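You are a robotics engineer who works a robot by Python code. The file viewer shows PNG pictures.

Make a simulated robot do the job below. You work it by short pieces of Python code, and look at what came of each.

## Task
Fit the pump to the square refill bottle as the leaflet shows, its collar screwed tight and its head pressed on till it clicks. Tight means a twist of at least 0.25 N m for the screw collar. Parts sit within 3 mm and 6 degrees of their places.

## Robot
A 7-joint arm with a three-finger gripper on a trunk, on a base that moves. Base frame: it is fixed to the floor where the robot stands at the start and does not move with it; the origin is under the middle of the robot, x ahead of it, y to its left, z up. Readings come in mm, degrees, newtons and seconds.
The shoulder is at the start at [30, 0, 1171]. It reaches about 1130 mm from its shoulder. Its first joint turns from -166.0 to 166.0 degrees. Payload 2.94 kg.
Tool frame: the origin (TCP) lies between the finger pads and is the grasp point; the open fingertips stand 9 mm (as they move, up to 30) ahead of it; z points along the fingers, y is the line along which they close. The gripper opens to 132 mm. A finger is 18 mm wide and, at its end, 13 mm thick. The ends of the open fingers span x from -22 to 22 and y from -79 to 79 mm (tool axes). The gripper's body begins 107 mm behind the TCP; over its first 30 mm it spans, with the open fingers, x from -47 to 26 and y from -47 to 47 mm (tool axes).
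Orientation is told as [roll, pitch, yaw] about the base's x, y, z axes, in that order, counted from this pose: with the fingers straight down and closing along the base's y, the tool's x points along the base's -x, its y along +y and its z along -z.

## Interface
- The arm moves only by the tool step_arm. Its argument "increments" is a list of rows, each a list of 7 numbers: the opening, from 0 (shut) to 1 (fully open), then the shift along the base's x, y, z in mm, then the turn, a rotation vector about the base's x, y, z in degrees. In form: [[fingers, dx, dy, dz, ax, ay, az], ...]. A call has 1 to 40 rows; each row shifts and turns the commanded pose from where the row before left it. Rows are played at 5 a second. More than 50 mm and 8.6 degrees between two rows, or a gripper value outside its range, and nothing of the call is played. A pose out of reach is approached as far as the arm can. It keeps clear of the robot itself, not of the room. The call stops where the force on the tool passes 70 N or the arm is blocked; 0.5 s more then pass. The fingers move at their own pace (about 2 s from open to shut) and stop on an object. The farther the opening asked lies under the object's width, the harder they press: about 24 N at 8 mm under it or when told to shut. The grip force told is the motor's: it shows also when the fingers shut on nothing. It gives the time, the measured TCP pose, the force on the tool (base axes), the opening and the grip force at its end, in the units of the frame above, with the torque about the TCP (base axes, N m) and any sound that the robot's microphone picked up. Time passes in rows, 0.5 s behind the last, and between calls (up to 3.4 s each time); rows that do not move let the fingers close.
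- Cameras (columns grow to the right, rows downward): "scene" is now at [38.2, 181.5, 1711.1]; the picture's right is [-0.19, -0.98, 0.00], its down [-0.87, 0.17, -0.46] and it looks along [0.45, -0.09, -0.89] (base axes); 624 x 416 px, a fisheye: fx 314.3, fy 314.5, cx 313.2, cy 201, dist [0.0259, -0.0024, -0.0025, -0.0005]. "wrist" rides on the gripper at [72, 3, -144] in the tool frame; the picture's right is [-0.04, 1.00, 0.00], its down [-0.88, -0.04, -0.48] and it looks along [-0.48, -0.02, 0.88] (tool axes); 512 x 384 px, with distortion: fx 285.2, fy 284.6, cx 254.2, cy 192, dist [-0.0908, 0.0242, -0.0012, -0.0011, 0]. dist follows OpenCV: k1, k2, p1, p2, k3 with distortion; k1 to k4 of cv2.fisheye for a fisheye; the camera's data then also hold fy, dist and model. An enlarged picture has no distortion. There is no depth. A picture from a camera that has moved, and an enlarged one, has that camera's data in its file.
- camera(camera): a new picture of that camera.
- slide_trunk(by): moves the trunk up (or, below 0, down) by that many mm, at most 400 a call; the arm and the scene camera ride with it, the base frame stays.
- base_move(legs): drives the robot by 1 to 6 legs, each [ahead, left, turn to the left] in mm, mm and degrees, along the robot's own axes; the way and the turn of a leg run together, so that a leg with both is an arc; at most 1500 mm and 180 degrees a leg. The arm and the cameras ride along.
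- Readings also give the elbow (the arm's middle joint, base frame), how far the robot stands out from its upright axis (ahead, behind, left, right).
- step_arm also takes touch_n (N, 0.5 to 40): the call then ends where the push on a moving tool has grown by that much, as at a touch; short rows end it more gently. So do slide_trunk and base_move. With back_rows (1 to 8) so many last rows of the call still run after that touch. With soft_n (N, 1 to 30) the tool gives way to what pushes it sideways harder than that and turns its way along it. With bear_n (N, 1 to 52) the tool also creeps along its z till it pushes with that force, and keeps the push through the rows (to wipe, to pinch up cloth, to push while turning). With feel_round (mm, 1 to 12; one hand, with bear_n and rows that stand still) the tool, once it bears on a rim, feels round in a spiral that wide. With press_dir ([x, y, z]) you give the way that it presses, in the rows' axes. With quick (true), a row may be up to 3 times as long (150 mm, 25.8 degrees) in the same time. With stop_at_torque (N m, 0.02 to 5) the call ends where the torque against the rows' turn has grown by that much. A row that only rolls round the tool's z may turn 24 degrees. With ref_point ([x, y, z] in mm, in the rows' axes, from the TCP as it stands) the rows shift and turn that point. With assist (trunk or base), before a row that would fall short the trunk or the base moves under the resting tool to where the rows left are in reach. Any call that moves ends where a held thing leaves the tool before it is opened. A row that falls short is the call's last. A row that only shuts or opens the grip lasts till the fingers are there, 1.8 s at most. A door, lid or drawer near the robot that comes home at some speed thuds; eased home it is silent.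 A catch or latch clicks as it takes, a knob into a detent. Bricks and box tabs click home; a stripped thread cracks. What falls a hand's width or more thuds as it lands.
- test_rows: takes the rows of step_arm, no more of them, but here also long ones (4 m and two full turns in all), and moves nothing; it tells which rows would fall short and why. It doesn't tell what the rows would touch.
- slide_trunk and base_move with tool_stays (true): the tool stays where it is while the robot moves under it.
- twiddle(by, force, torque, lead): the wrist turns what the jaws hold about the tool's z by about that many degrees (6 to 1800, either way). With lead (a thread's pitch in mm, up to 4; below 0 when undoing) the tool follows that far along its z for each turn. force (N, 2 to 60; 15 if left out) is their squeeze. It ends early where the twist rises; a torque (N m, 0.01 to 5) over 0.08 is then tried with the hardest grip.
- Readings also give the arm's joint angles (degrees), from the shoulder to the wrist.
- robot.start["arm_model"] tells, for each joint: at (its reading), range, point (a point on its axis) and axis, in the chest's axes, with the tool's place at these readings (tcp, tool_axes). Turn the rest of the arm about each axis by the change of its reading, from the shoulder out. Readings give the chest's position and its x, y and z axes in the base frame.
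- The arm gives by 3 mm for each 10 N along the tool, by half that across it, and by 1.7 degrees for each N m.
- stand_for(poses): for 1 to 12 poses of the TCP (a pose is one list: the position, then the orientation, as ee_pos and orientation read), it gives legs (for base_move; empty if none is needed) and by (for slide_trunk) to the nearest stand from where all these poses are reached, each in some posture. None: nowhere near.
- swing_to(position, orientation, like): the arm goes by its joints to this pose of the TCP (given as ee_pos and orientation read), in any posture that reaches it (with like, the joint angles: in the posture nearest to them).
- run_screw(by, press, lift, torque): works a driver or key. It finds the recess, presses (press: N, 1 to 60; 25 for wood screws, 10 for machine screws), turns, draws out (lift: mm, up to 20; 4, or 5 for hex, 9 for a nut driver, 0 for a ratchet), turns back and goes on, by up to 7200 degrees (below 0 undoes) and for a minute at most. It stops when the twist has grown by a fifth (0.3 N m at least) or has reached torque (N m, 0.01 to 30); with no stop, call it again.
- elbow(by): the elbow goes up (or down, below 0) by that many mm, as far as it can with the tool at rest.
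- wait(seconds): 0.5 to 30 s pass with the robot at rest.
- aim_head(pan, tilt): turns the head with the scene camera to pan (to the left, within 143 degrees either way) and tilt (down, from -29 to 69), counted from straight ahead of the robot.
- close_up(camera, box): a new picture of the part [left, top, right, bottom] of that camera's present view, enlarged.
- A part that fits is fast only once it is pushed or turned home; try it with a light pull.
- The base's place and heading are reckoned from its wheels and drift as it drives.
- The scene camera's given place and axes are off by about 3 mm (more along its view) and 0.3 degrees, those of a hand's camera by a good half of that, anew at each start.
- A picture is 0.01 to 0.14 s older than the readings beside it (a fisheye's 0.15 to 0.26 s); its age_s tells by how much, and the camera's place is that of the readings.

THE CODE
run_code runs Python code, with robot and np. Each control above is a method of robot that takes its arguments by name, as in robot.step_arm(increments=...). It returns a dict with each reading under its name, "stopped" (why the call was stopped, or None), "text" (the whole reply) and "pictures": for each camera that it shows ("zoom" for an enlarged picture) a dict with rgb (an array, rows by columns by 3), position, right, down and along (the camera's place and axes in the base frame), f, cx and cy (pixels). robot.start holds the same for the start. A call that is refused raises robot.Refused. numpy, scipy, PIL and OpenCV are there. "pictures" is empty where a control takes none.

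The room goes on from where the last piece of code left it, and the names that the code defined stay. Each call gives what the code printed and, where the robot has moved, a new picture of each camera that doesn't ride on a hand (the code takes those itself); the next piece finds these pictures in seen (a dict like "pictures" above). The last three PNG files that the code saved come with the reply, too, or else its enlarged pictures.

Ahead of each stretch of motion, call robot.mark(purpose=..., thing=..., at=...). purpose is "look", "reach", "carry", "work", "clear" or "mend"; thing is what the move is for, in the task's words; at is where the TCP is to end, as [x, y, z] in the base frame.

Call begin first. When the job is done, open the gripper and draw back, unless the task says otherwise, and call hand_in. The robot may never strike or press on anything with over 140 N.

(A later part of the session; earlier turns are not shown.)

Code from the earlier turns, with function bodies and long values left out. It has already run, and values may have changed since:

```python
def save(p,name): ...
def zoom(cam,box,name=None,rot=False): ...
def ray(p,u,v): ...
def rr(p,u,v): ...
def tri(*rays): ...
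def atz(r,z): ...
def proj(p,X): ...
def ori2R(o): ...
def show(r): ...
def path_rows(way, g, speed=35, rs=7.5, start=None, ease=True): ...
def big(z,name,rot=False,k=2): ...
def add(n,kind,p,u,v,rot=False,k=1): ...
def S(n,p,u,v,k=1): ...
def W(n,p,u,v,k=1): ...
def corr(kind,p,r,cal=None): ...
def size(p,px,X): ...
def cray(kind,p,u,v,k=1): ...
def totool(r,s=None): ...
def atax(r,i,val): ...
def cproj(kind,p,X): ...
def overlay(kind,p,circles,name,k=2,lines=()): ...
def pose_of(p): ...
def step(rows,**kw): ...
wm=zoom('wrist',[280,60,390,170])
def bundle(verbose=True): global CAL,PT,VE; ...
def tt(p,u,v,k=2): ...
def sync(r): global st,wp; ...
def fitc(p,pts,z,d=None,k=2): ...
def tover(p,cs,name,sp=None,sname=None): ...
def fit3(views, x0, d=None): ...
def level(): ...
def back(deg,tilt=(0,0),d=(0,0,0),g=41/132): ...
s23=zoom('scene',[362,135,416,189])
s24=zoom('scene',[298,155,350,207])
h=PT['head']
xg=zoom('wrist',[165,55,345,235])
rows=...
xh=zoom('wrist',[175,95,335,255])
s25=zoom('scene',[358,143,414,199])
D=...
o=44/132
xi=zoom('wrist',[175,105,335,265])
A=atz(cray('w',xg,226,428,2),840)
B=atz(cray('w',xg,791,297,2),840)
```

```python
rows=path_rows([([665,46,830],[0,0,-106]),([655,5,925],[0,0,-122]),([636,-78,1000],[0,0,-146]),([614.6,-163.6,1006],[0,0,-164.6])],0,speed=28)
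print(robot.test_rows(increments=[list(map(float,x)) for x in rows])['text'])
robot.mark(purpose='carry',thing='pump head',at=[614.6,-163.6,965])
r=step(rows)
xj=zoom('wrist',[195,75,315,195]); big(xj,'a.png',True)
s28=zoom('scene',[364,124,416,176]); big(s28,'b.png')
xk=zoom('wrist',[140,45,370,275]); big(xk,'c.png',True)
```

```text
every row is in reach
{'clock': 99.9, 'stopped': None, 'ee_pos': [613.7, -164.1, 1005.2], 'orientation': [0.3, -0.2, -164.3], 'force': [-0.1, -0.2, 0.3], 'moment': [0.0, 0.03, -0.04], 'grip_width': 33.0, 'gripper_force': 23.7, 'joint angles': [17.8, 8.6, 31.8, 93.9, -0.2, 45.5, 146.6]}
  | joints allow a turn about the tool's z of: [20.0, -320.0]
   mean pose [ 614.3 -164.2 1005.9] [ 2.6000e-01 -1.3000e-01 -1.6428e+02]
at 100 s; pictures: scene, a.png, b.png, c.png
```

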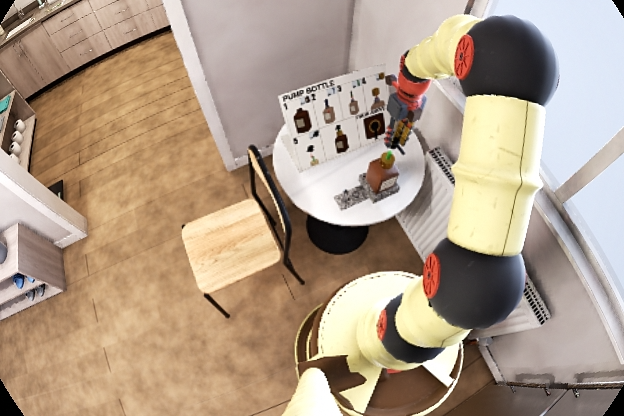

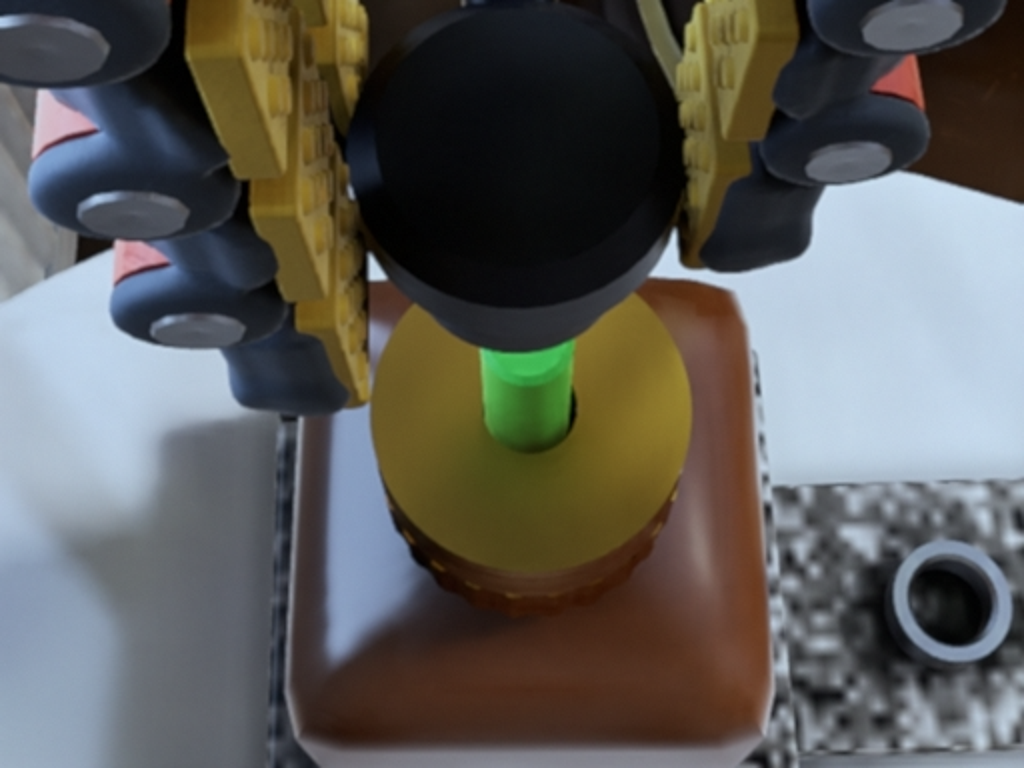

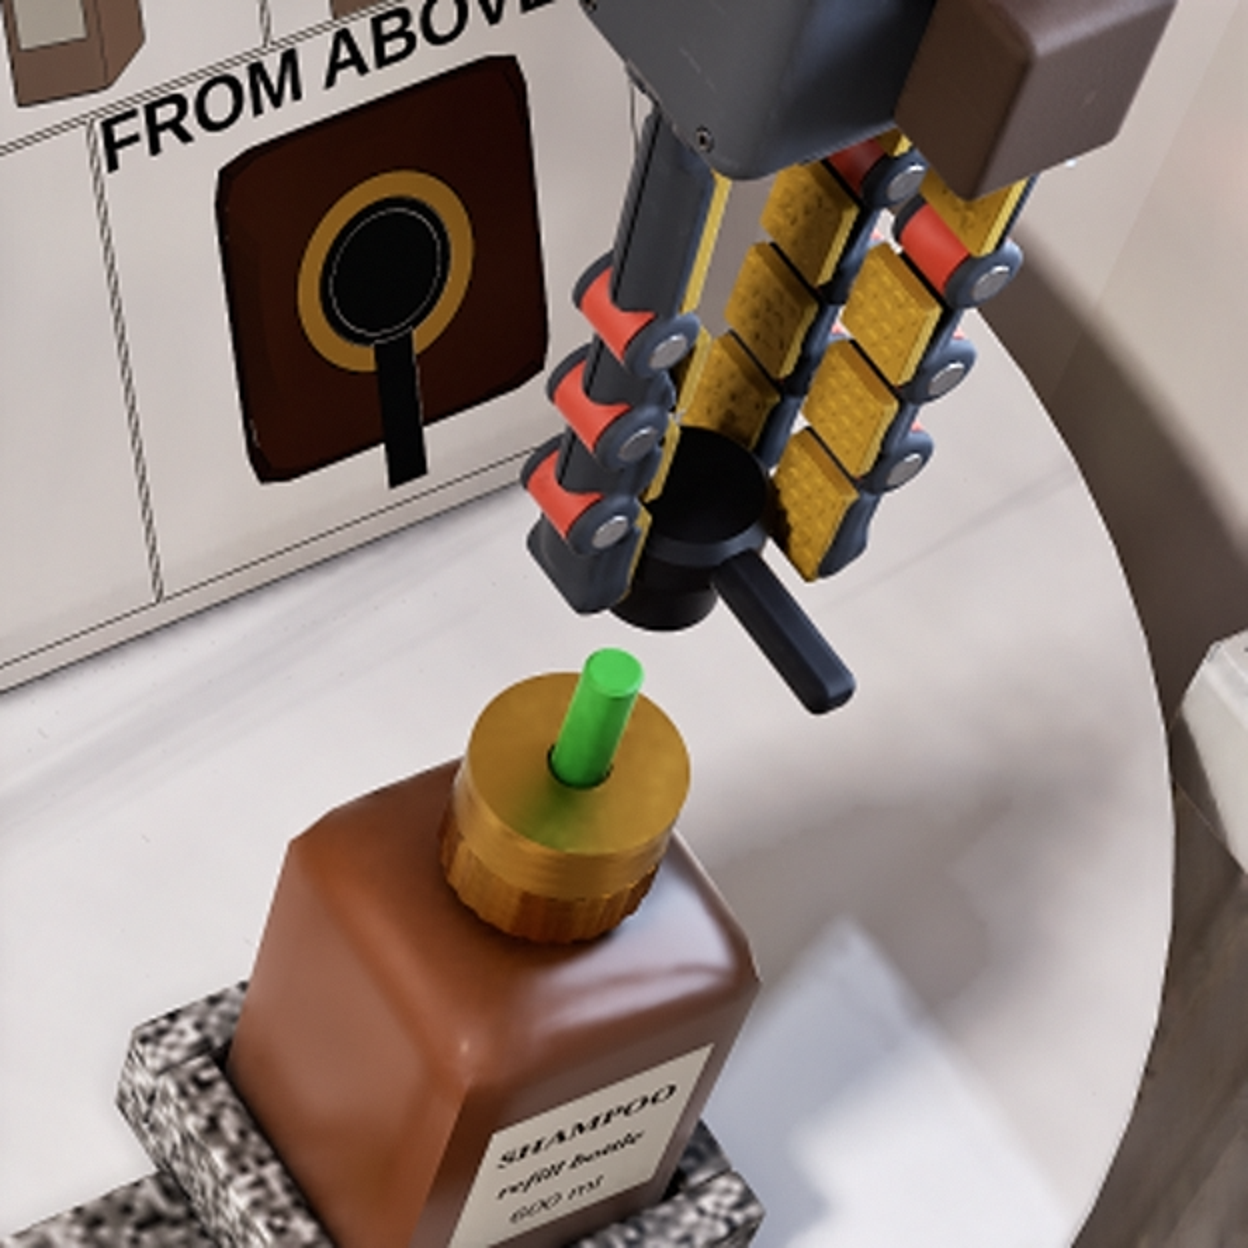

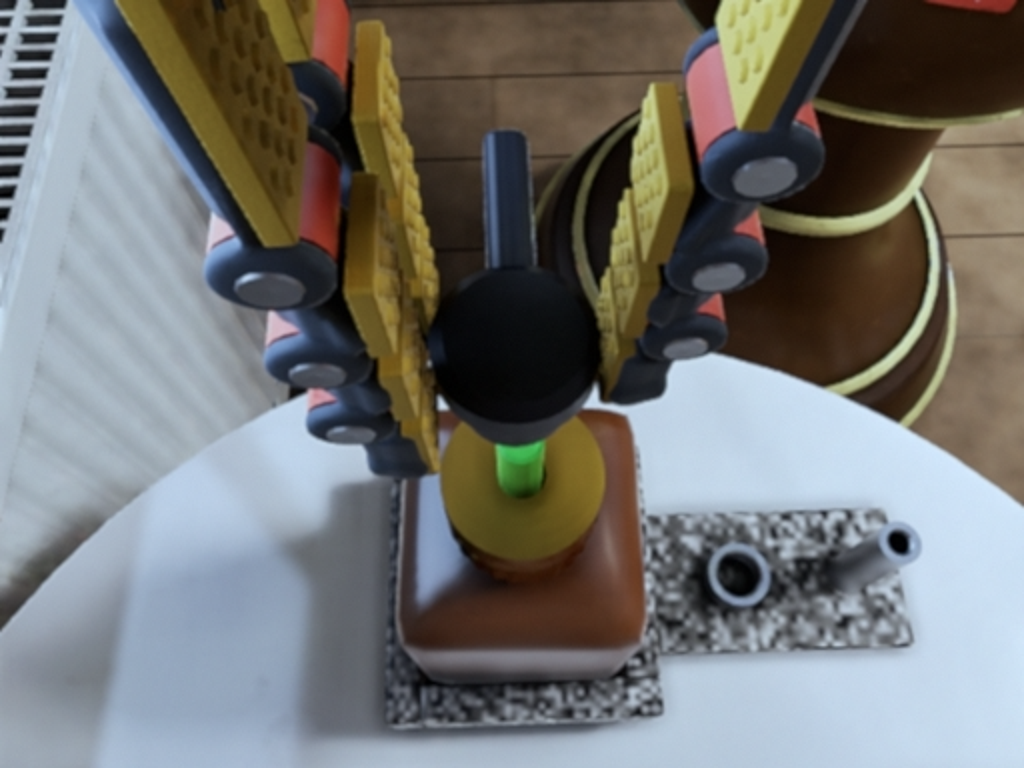

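```python
Sx=fit3([('w',xj,[(480,345),(575,342),(528,386),(495,374),(561,373)]),('s',s28,[(584,672),(643,677),(613,649),(613,702)])],[615,-164,932]); print('stem',Sx)
Hb=fit3([('w',xj,[(515,352),(440,323),(590,325),(475,344),(555,345)]),('s',s28,[(663,631),(622,615),(703,614),(716,590),(640,627),(685,627)])],[615,-164,962]); print('hub',Hb)
Hd=fit3([('w',xj,[(347,150),(686,152),(516,305),(395,260),(637,260),(410,26),(622,26)]),('s',s28,[(700,428),(745,444),(776,500),(695,562),(655,553)])],[615,-164,990]); print('disc',Hd)
print('tool frame: head',atax(tt(xi,516,436),2,14.5),'stem',fitc(xj,[(480,345),(575,342),(528,386),(495,374),(561,373)],1005.9-931.5))
A=atz(cray('w',xk,412,647,2),840);B=atz(cray('w',xk,630,647,2),840);print('back edge',np.degrees(np.arctan2(*(B-A)[[1,0]]))-90)
A=atz(cray('w',xj,747,330,2),840);B=atz(cray('w',xj,774,695,2),840);print('side edge',np.degrees(np.arctan2(*(B-A)[[1,0]])))
A=atz(cray('w',xj,299,420,2),840);B=atz(cray('w',xj,285,690,2),840);print('side edge',np.degrees(np.arctan2(*(B-A)[[1,0]])))
A=atz(cray('w',xk,505,135,2),989);B=atz(cray('w',xk,514,345,2),989);print('spout',np.degrees(np.arctan2(*(B-A)[[1,0]])))
print(level())
```

```text
stem (array([ 614.12, -162.94,  932.14,   12.67]), np.float64(0.83))
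hub (array([ 614.28, -164.3 ,  963.68,   24.72]), np.float64(0.85))
disc (array([ 613.98, -164.11,  990.95,   33.43]), np.float64(0.76))
tool frame: head [-1.2 -0.8 14.5] stem (array([ 0.3 , -2.01]), np.float64(12.13), np.float64(0.02))
back edge 13.169108511142937
side edge 13.835519487377455
side edge 13.604528864632076
spout 15.365245000195621
[ 0.28110239 -0.05701016]
at 100 s; pictures: none, as the robot has not moved
```

```python
robot.mark(purpose='carry',thing='pump head',at=[614.8,-163.1,962])
rows=[[0,0.5,1.05,-8,0.25,0,-1.7]]+[[0,0,0,-5,0,0,0]]*3+[[0,0,0,-3,0,0,0]]*11
r=step(rows,touch_n=6)
xl=zoom('wrist',[195,85,315,205]); big(xl,'a.png',True)
s29=zoom('scene',[364,124,416,176]); big(s29,'b.png')
```

```text
{'clock': 102.8, 'stopped': "stopped in row 11: the force on the tool changed by as much as was asked; the commanded pose now lies on the row's line, as far along as the tool got", 'ee_pos': [615.3, -162.8, 968.7], 'orientation': [0.1, -0.3, -165.9], 'force': [-0.6, -0.7, 0.3], 'moment': [0.03, -0.02, -0.01], 'grip_width': 33.0, 'gripper_force': 24.0, 'joint angles': [17.5, 11.0, 33.6, 93.5, -0.3, 41.8, 148.7]}
  | joints allow a turn about the tool's z of: [20.0, -320.0]
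  | stopped in row 11: the force on the tool changed by as much as was asked; the commanded pose now lies on the row's line, as far along as the tool got
   mean pose [ 615.3 -162.8  968.7] [ 1.0000e-01 -3.2000e-01 -1.6592e+02]
at 103 s; pictures: scene, a.png, b.png
```

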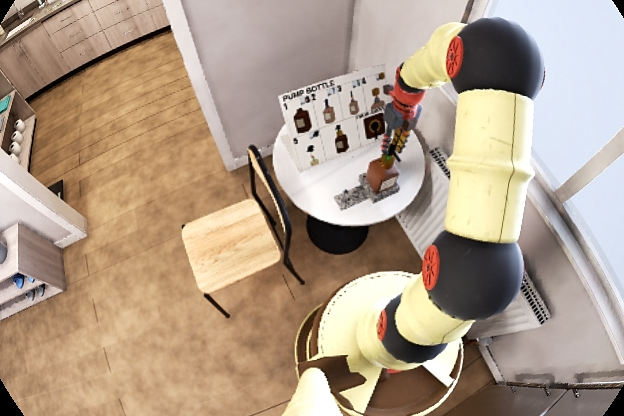

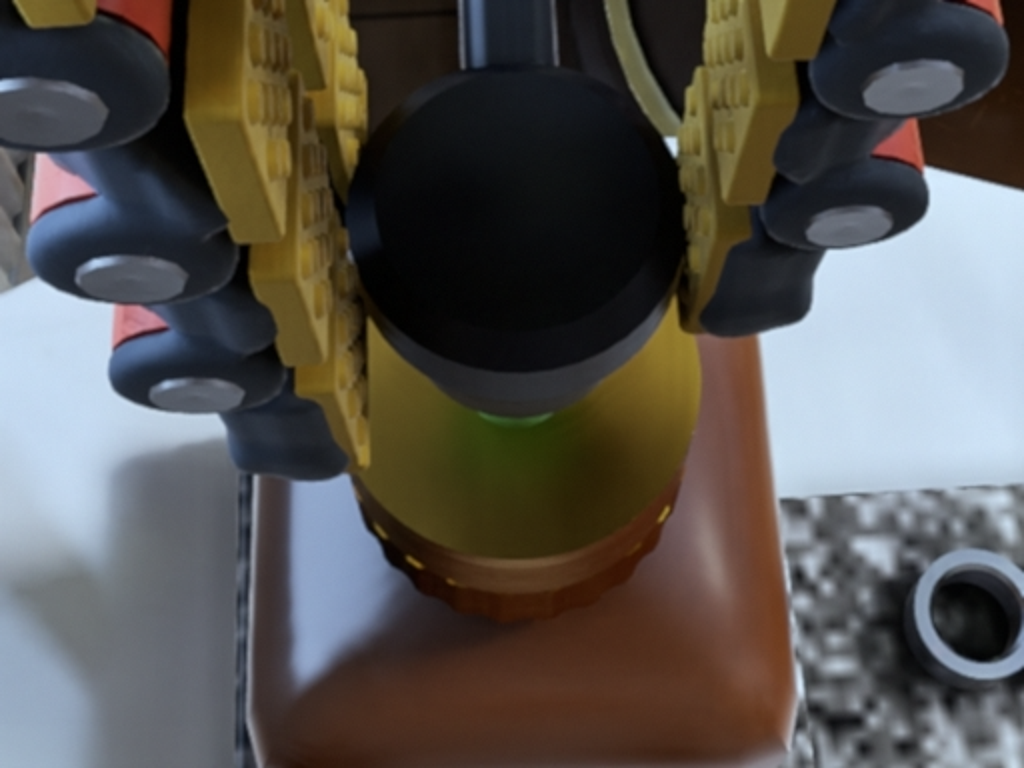

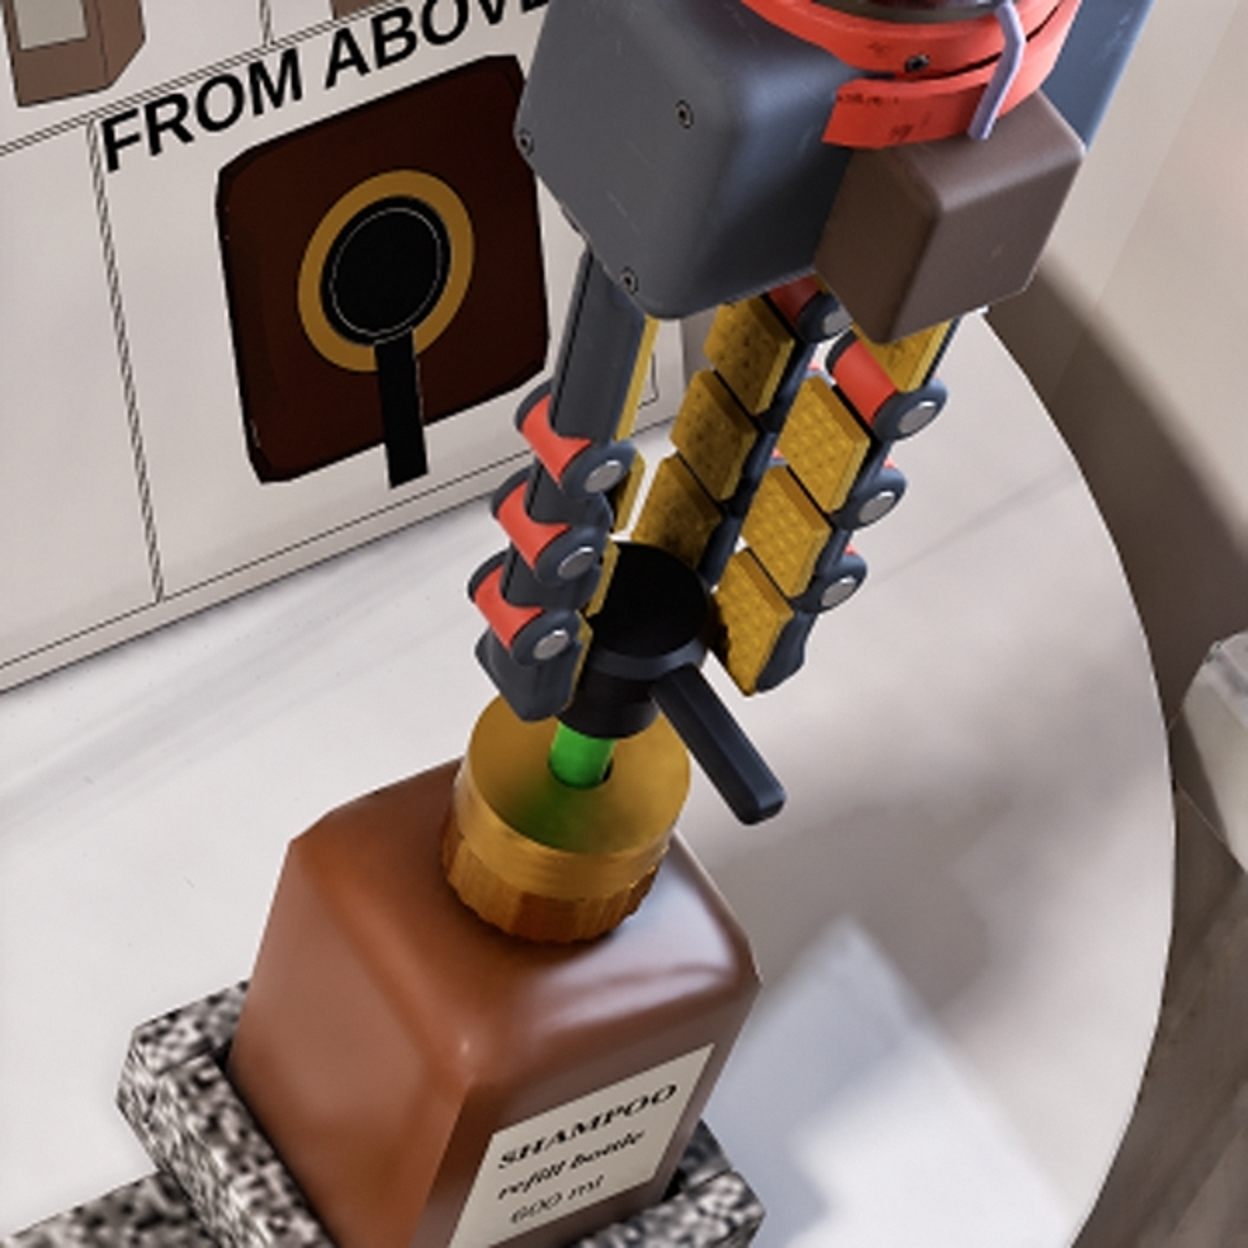

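```python
robot.mark(purpose='work',thing='pump head',at=[615.2,-162.9,963])
r=step([[0,0,0,-1.5,0,0,0]]*8,touch_n=36)
xm=zoom('wrist',[195,85,315,205]); big(xm,'a.png',True)
s30=zoom('scene',[364,124,416,176]); big(s30,'b.png')
```

```text
{'clock': 104.8, 'stopped': None, 'ee_pos': [615.9, -161.4, 963.5], 'orientation': [0.3, -0.1, -166.0], 'force': [-2.4, -1.1, 13.5], 'moment': [-0.04, 0.14, -0.04], 'grip_width': 33.0, 'gripper_force': 23.7, 'joint angles': [17.4, 11.6, 33.9, 93.2, -0.5, 41.1, 149.1]}
  | joints allow a turn about the tool's z of: [20.0, -320.0]
  | heard: snap
   mean pose [ 616.1 -161.8  963.5] [   0.31   -0.19 -166.04]
at 105 s; pictures: scene, a.png, b.png
```

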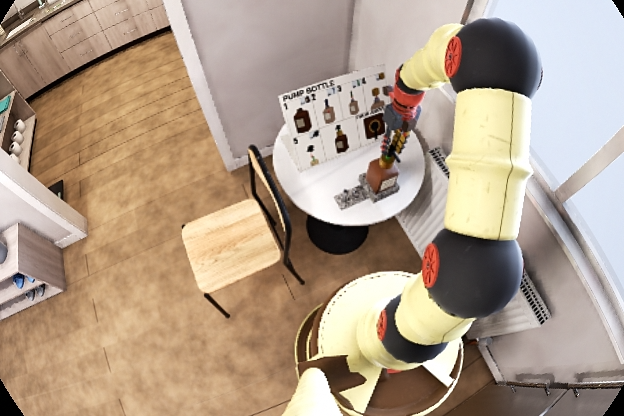

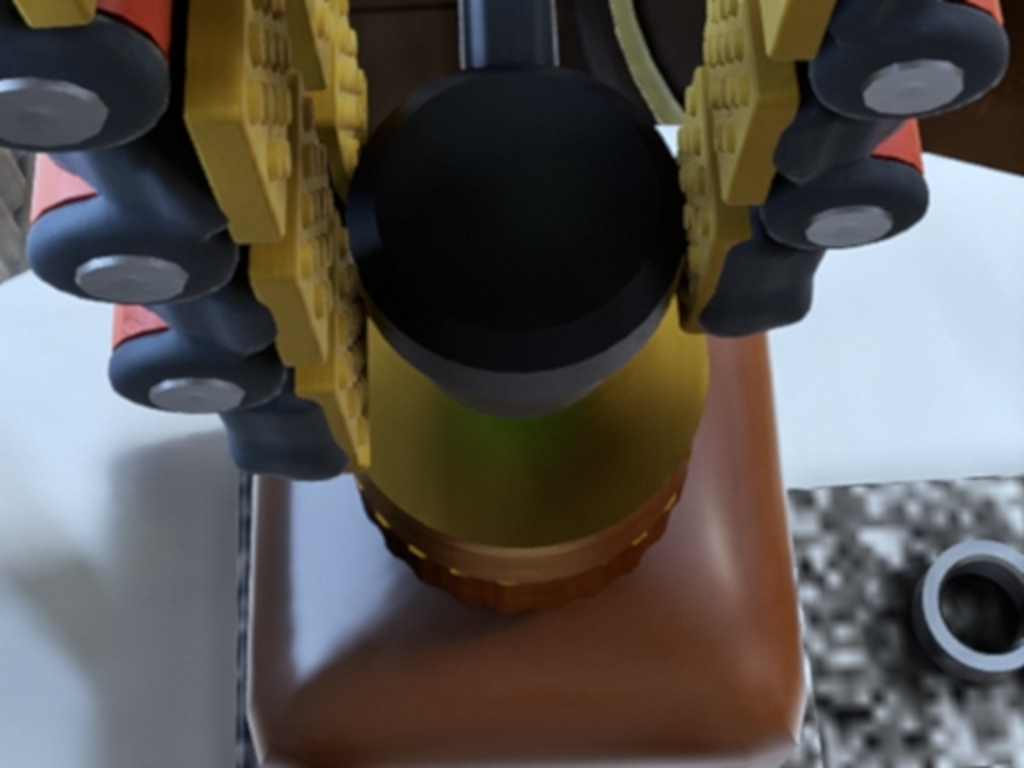

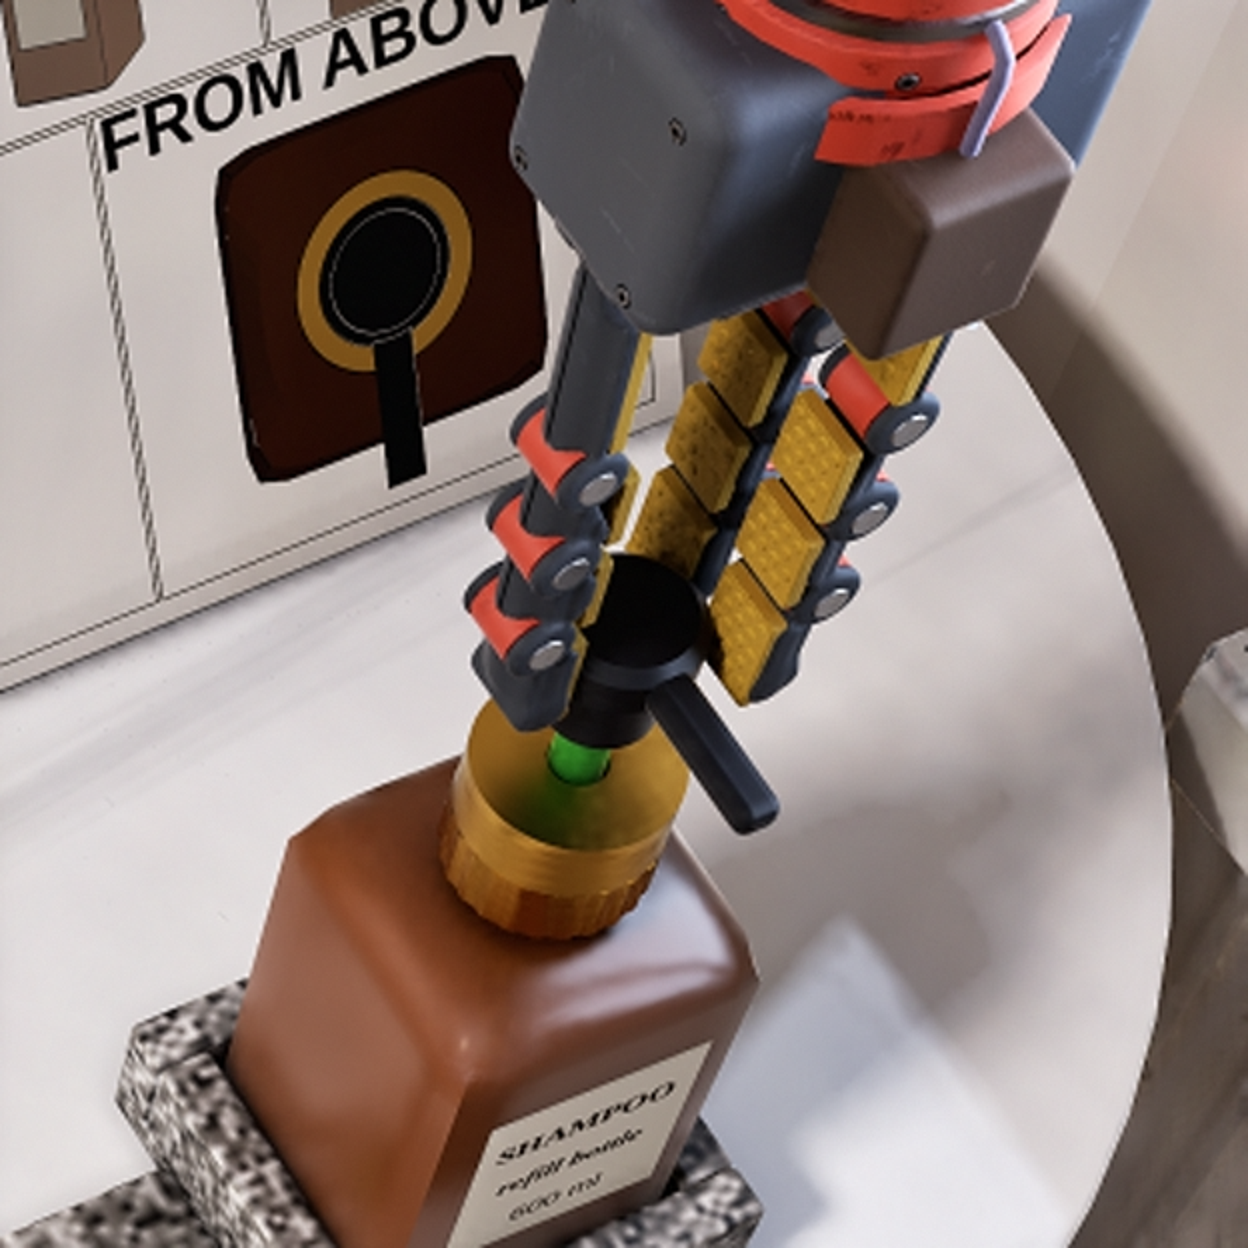

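```python
robot.mark(purpose='work',thing='pump head',at=[615.2,-162.9,965])
r=step([[0,0,0,2.5,0,0,0]]*2+[[0,0,0,1.3,0,0,0]]*3+[[0,0,0,0,0,0,0]]*2)
xn=zoom('wrist',[195,85,315,205]); big(xn,'a.png',True)
s31=zoom('scene',[364,124,416,176]); big(s31,'b.png')
```

```text
{'clock': 106.3, 'stopped': None, 'ee_pos': [616.0, -162.2, 967.0], 'orientation': [-0.2, 0.0, -166.1], 'force': [-0.6, -0.1, -0.8], 'moment': [0.04, 0.05, 0.0], 'grip_width': 33.0, 'gripper_force': 23.5, 'joint angles': [17.6, 11.1, 33.8, 93.5, 0.3, 41.5, 148.2]}
  | mean force: [-0.09, -0.1, -0.03]
  | joints allow a turn about the tool's z of: [20.0, -320.0]
   mean pose [ 615.8 -162.1  966.9] [-1.9000e-01 -7.0000e-02 -1.6606e+02]
at 106 s; pictures: scene, a.png, b.png
```

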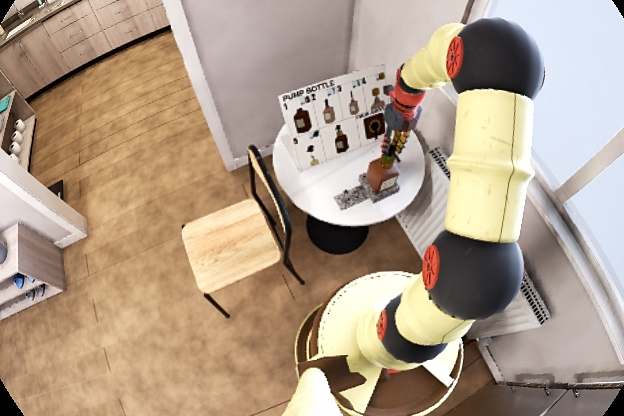

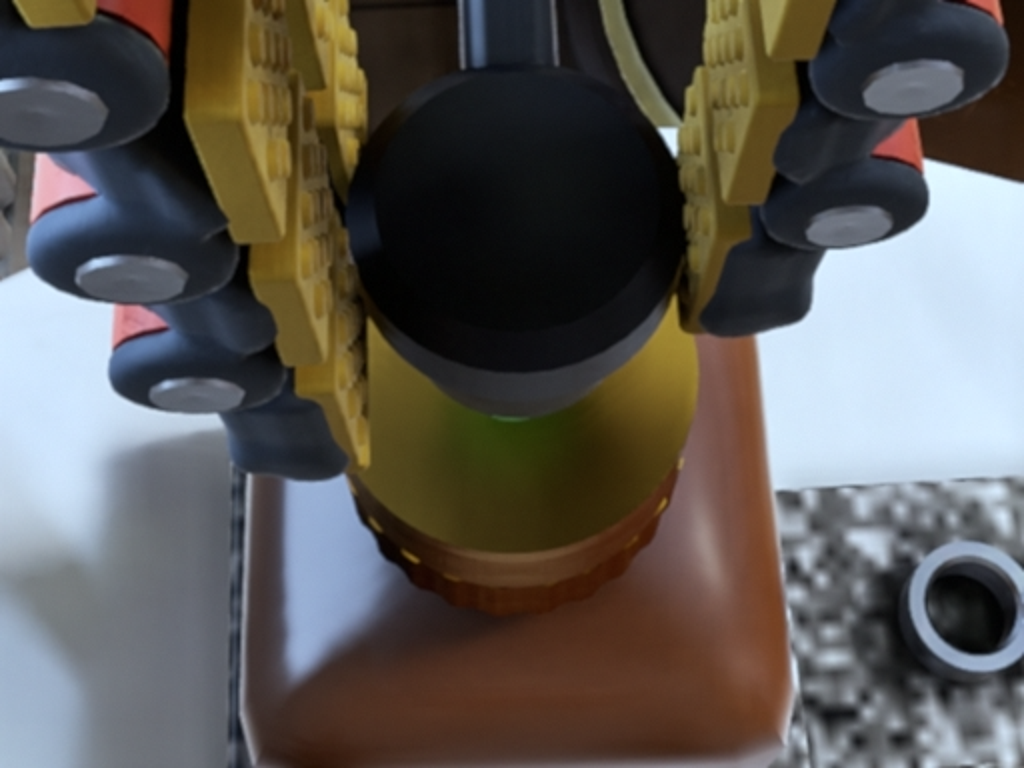

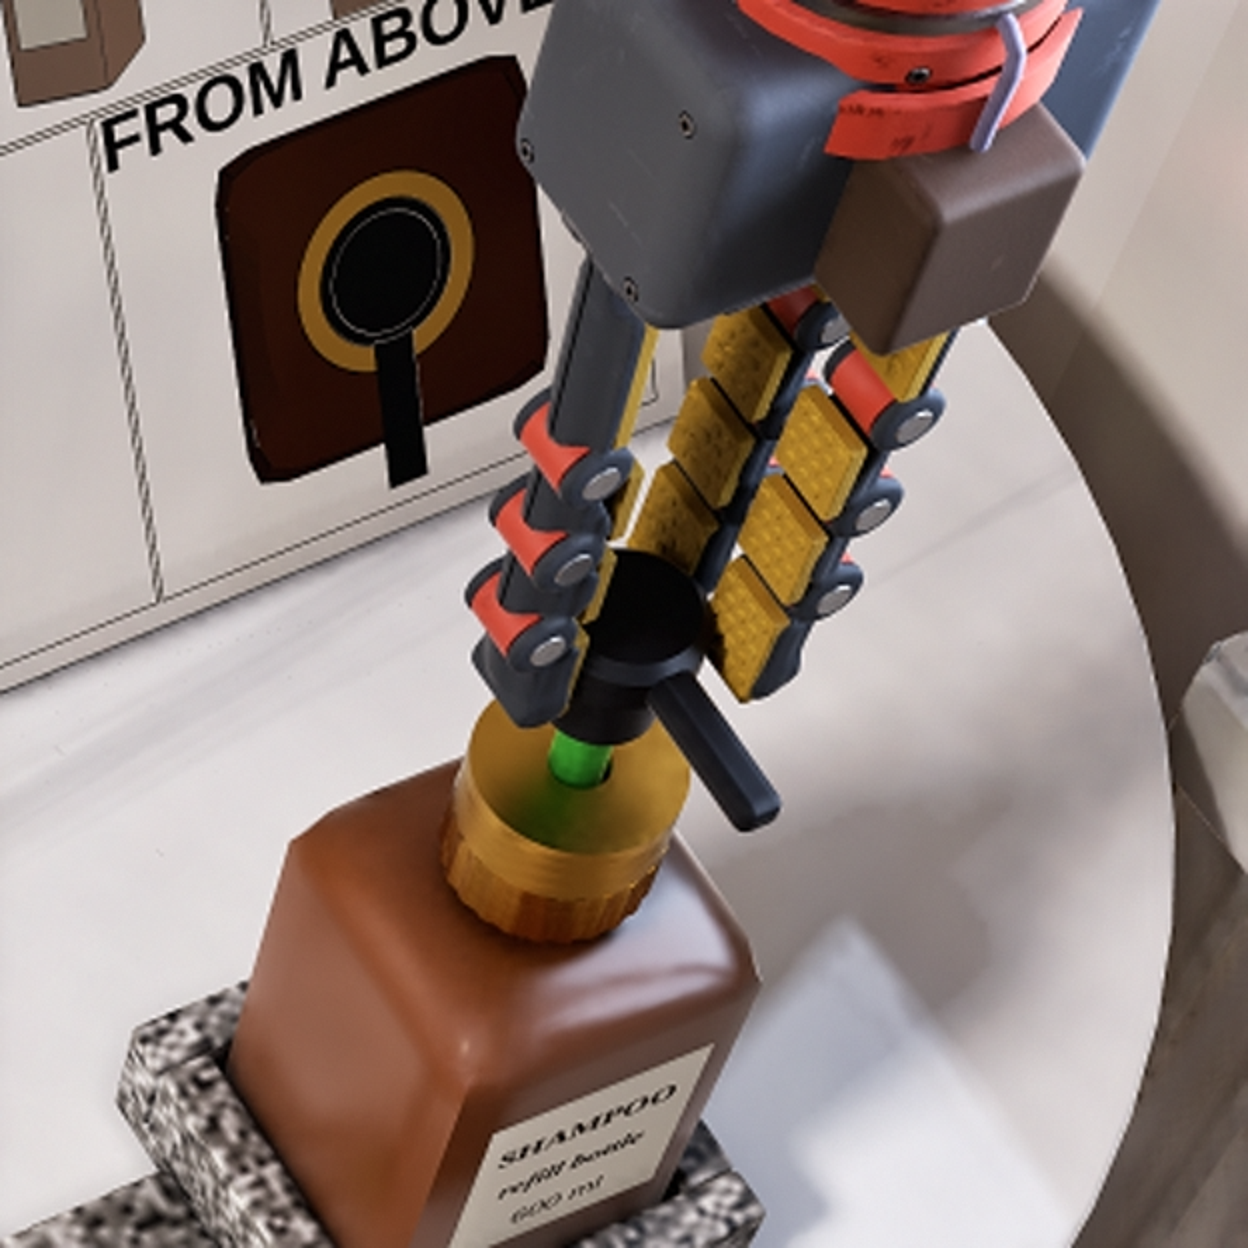

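```python
robot.mark(purpose='work',thing='pump head',at=[615.5,-162.5,969])
r=step([[0,0,0,1.0,0,0,0]]*3+[[0,0,0,0,0,0,0]]*2)
xo=zoom('wrist',[195,85,315,205]); big(xo,'a.png',True)
s32=zoom('scene',[364,124,416,176]); big(s32,'b.png')
```

```text
{'clock': 107.5, 'stopped': None, 'ee_pos': [616.0, -162.4, 968.6], 'orientation': [-0.2, -0.1, -166.1], 'force': [-0.3, 0.1, -3.7], 'moment': [0.0, 0.01, 0.02], 'grip_width': 33.0, 'gripper_force': 24.3, 'joint angles': [17.7, 11.0, 33.7, 93.6, 0.3, 41.7, 148.2]}
  | mean force: [-0.66, -0.09, -3.4]
  | joints allow a turn about the tool's z of: [20.0, -320.0]
   mean pose [ 616.  -162.8  968.7] [-1.9000e-01 -1.4000e-01 -1.6611e+02]
at 108 s; pictures: scene, a.png, b.png
```

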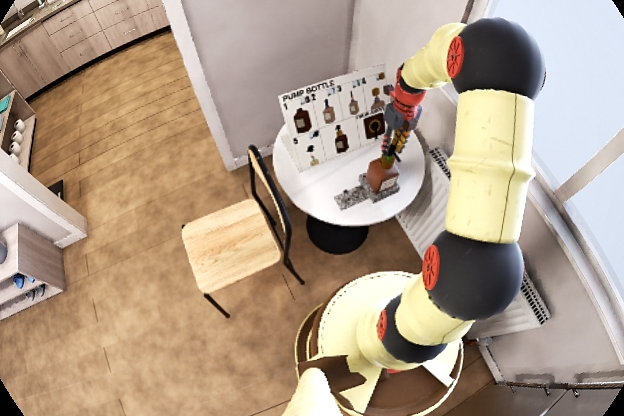

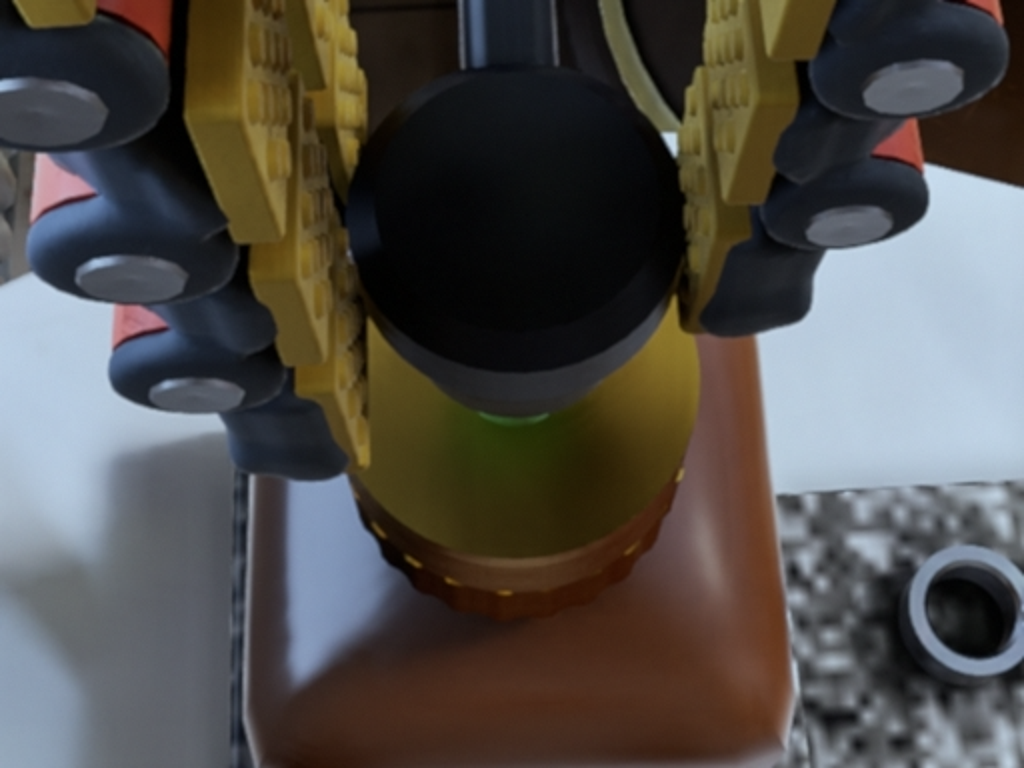

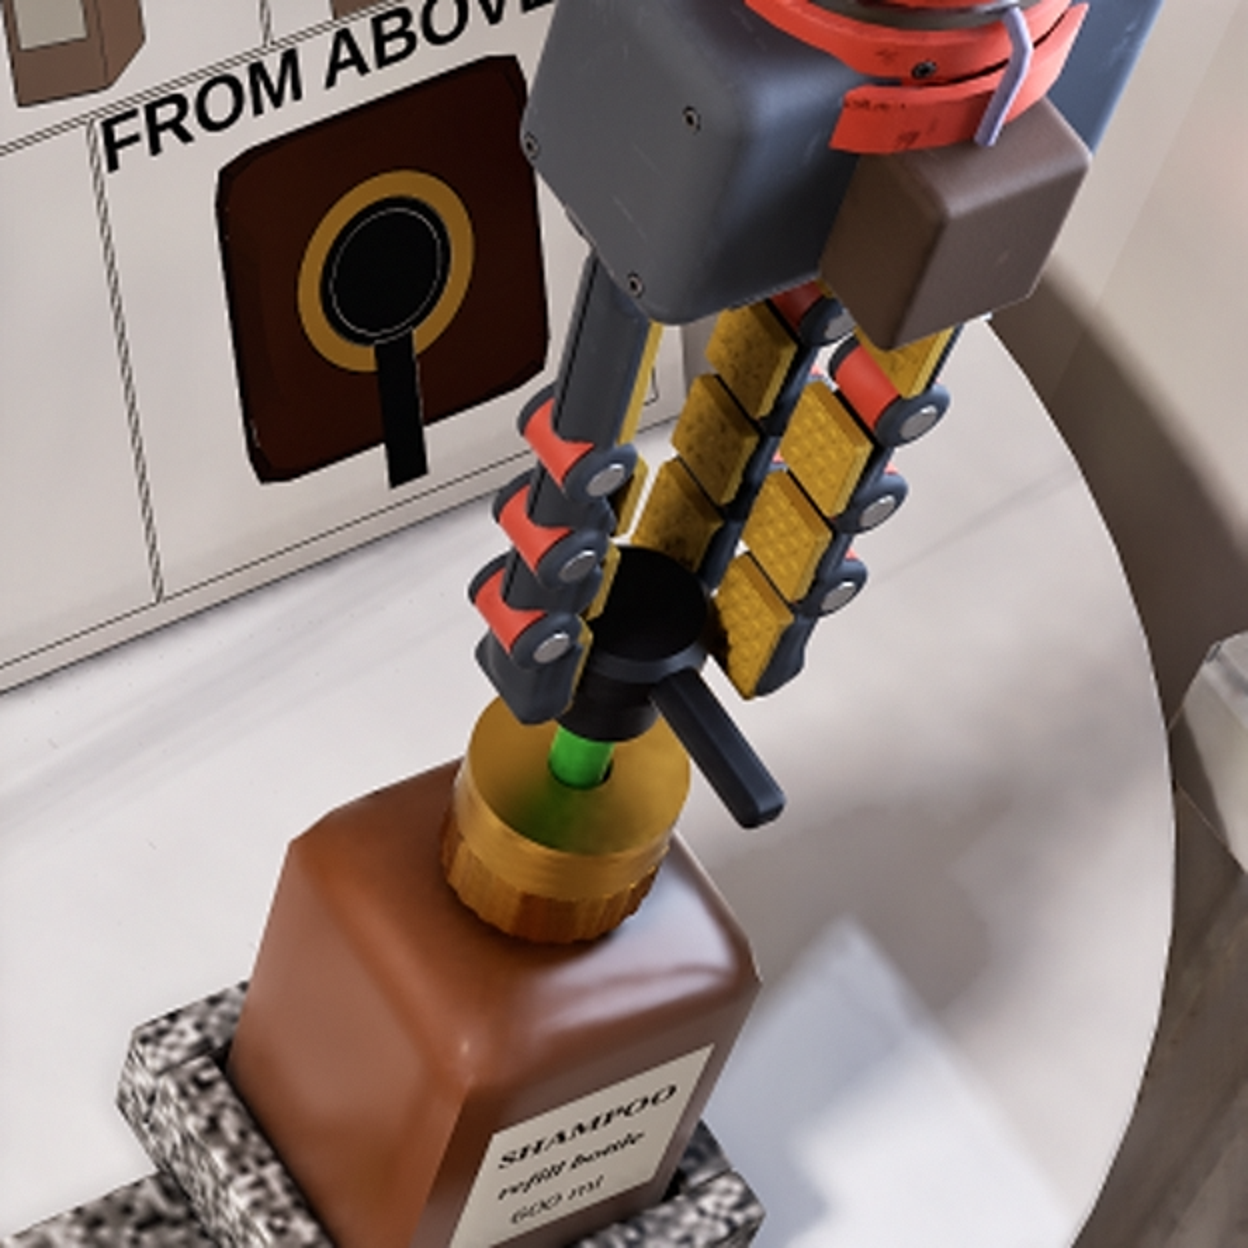

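```python
robot.mark(purpose='work',thing='pump head',at=[615.5,-162.5,963.5])
r=step([[0,0,0,-3,0,0,0]]*2+[[0,0,0,-2,0,0,0]]*3)
xp=zoom('wrist',[195,85,315,205]); big(xp,'a.png',True)
```

```text
{'clock': 108.8, 'stopped': None, 'ee_pos': [616.1, -162.4, 963.6], 'orientation': [0.0, -0.1, -166.0], 'force': [-3.4, 0.8, 14.5], 'moment': [-0.03, 0.17, -0.01], 'grip_width': 33.0, 'gripper_force': 24.0, 'joint angles': [17.6, 11.7, 33.9, 93.1, 0.0, 41.2, 148.4]}
  | joints allow a turn about the tool's z of: [20.0, -320.0]
   mean pose [ 616.4 -162.7  963.5] [-1.0000e-02 -9.0000e-02 -1.6601e+02]
at 109 s; pictures: scene, a.png
```

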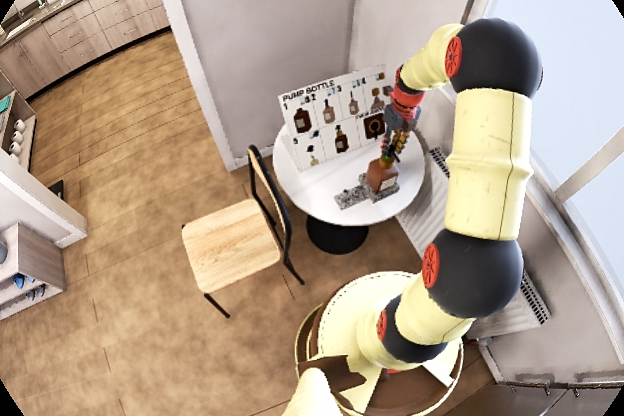

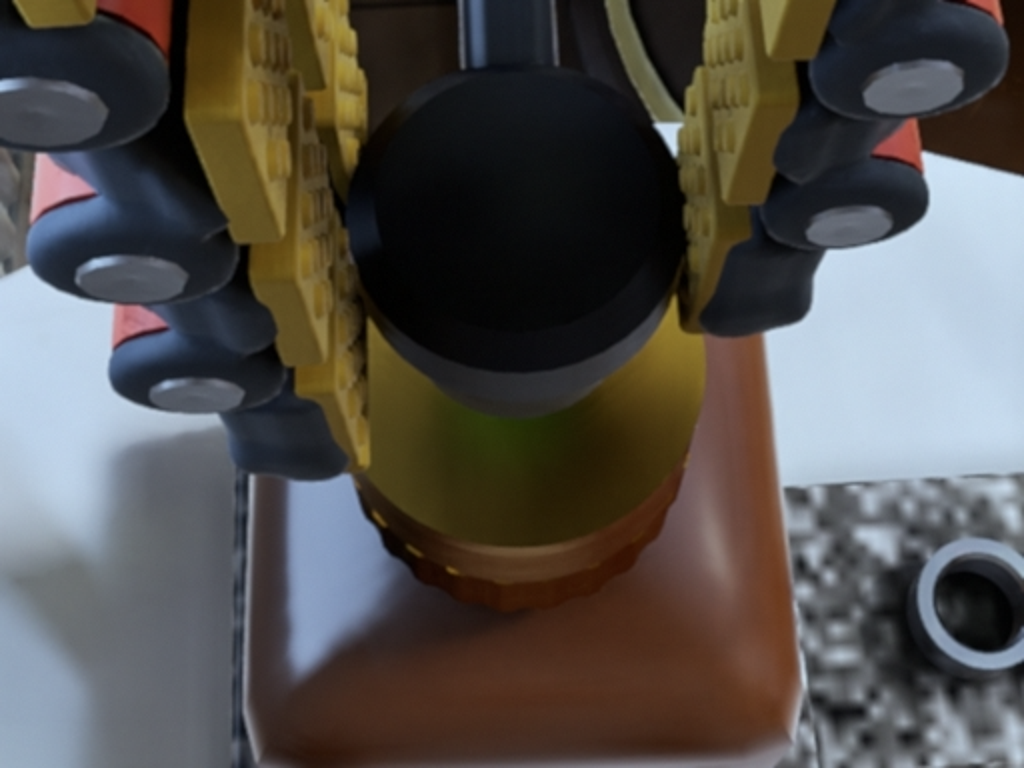

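```python
robot.mark(purpose='clear',thing='pump head',at=[615.5,-162.5,1085])
o=52/132
rows=[[0,0,0,4.5,0,0,0],[o,0,0,0,0,0,0],[o,0,0,12,0,0,0]]+[[0.7,0,0,25,0,0,0]]*4+[[0.7,0,0,10,0,0,0]]
r=step(rows)
xq=zoom('wrist',[185,60,325,200]); big(xq,'a.png',True)
s33=zoom('scene',[352,122,426,200]); big(s33,'b.png')
s34=zoom('scene',[270,60,440,230],'c.png')
```

```text
{'clock': 111.4, 'stopped': None, 'ee_pos': [615.5, -162.9, 1084.4], 'orientation': [-0.1, -0.1, -166.1], 'force': [0.4, 0.0, 0.0], 'moment': [-0.01, -0.01, 0.01], 'grip_width': 91.7, 'gripper_force': 0.0, 'joint angles': [17.7, 5.1, 27.5, 92.7, 0.1, 54.7, 148.3]}
  | joints allow a turn about the tool's z of: [20.0, -320.0]
   mean pose [ 615.3 -163.  1083.5] [-1.0000e-01 -1.6000e-01 -1.6609e+02]
at 111 s; pictures: scene, a.png, b.png, c.png
```

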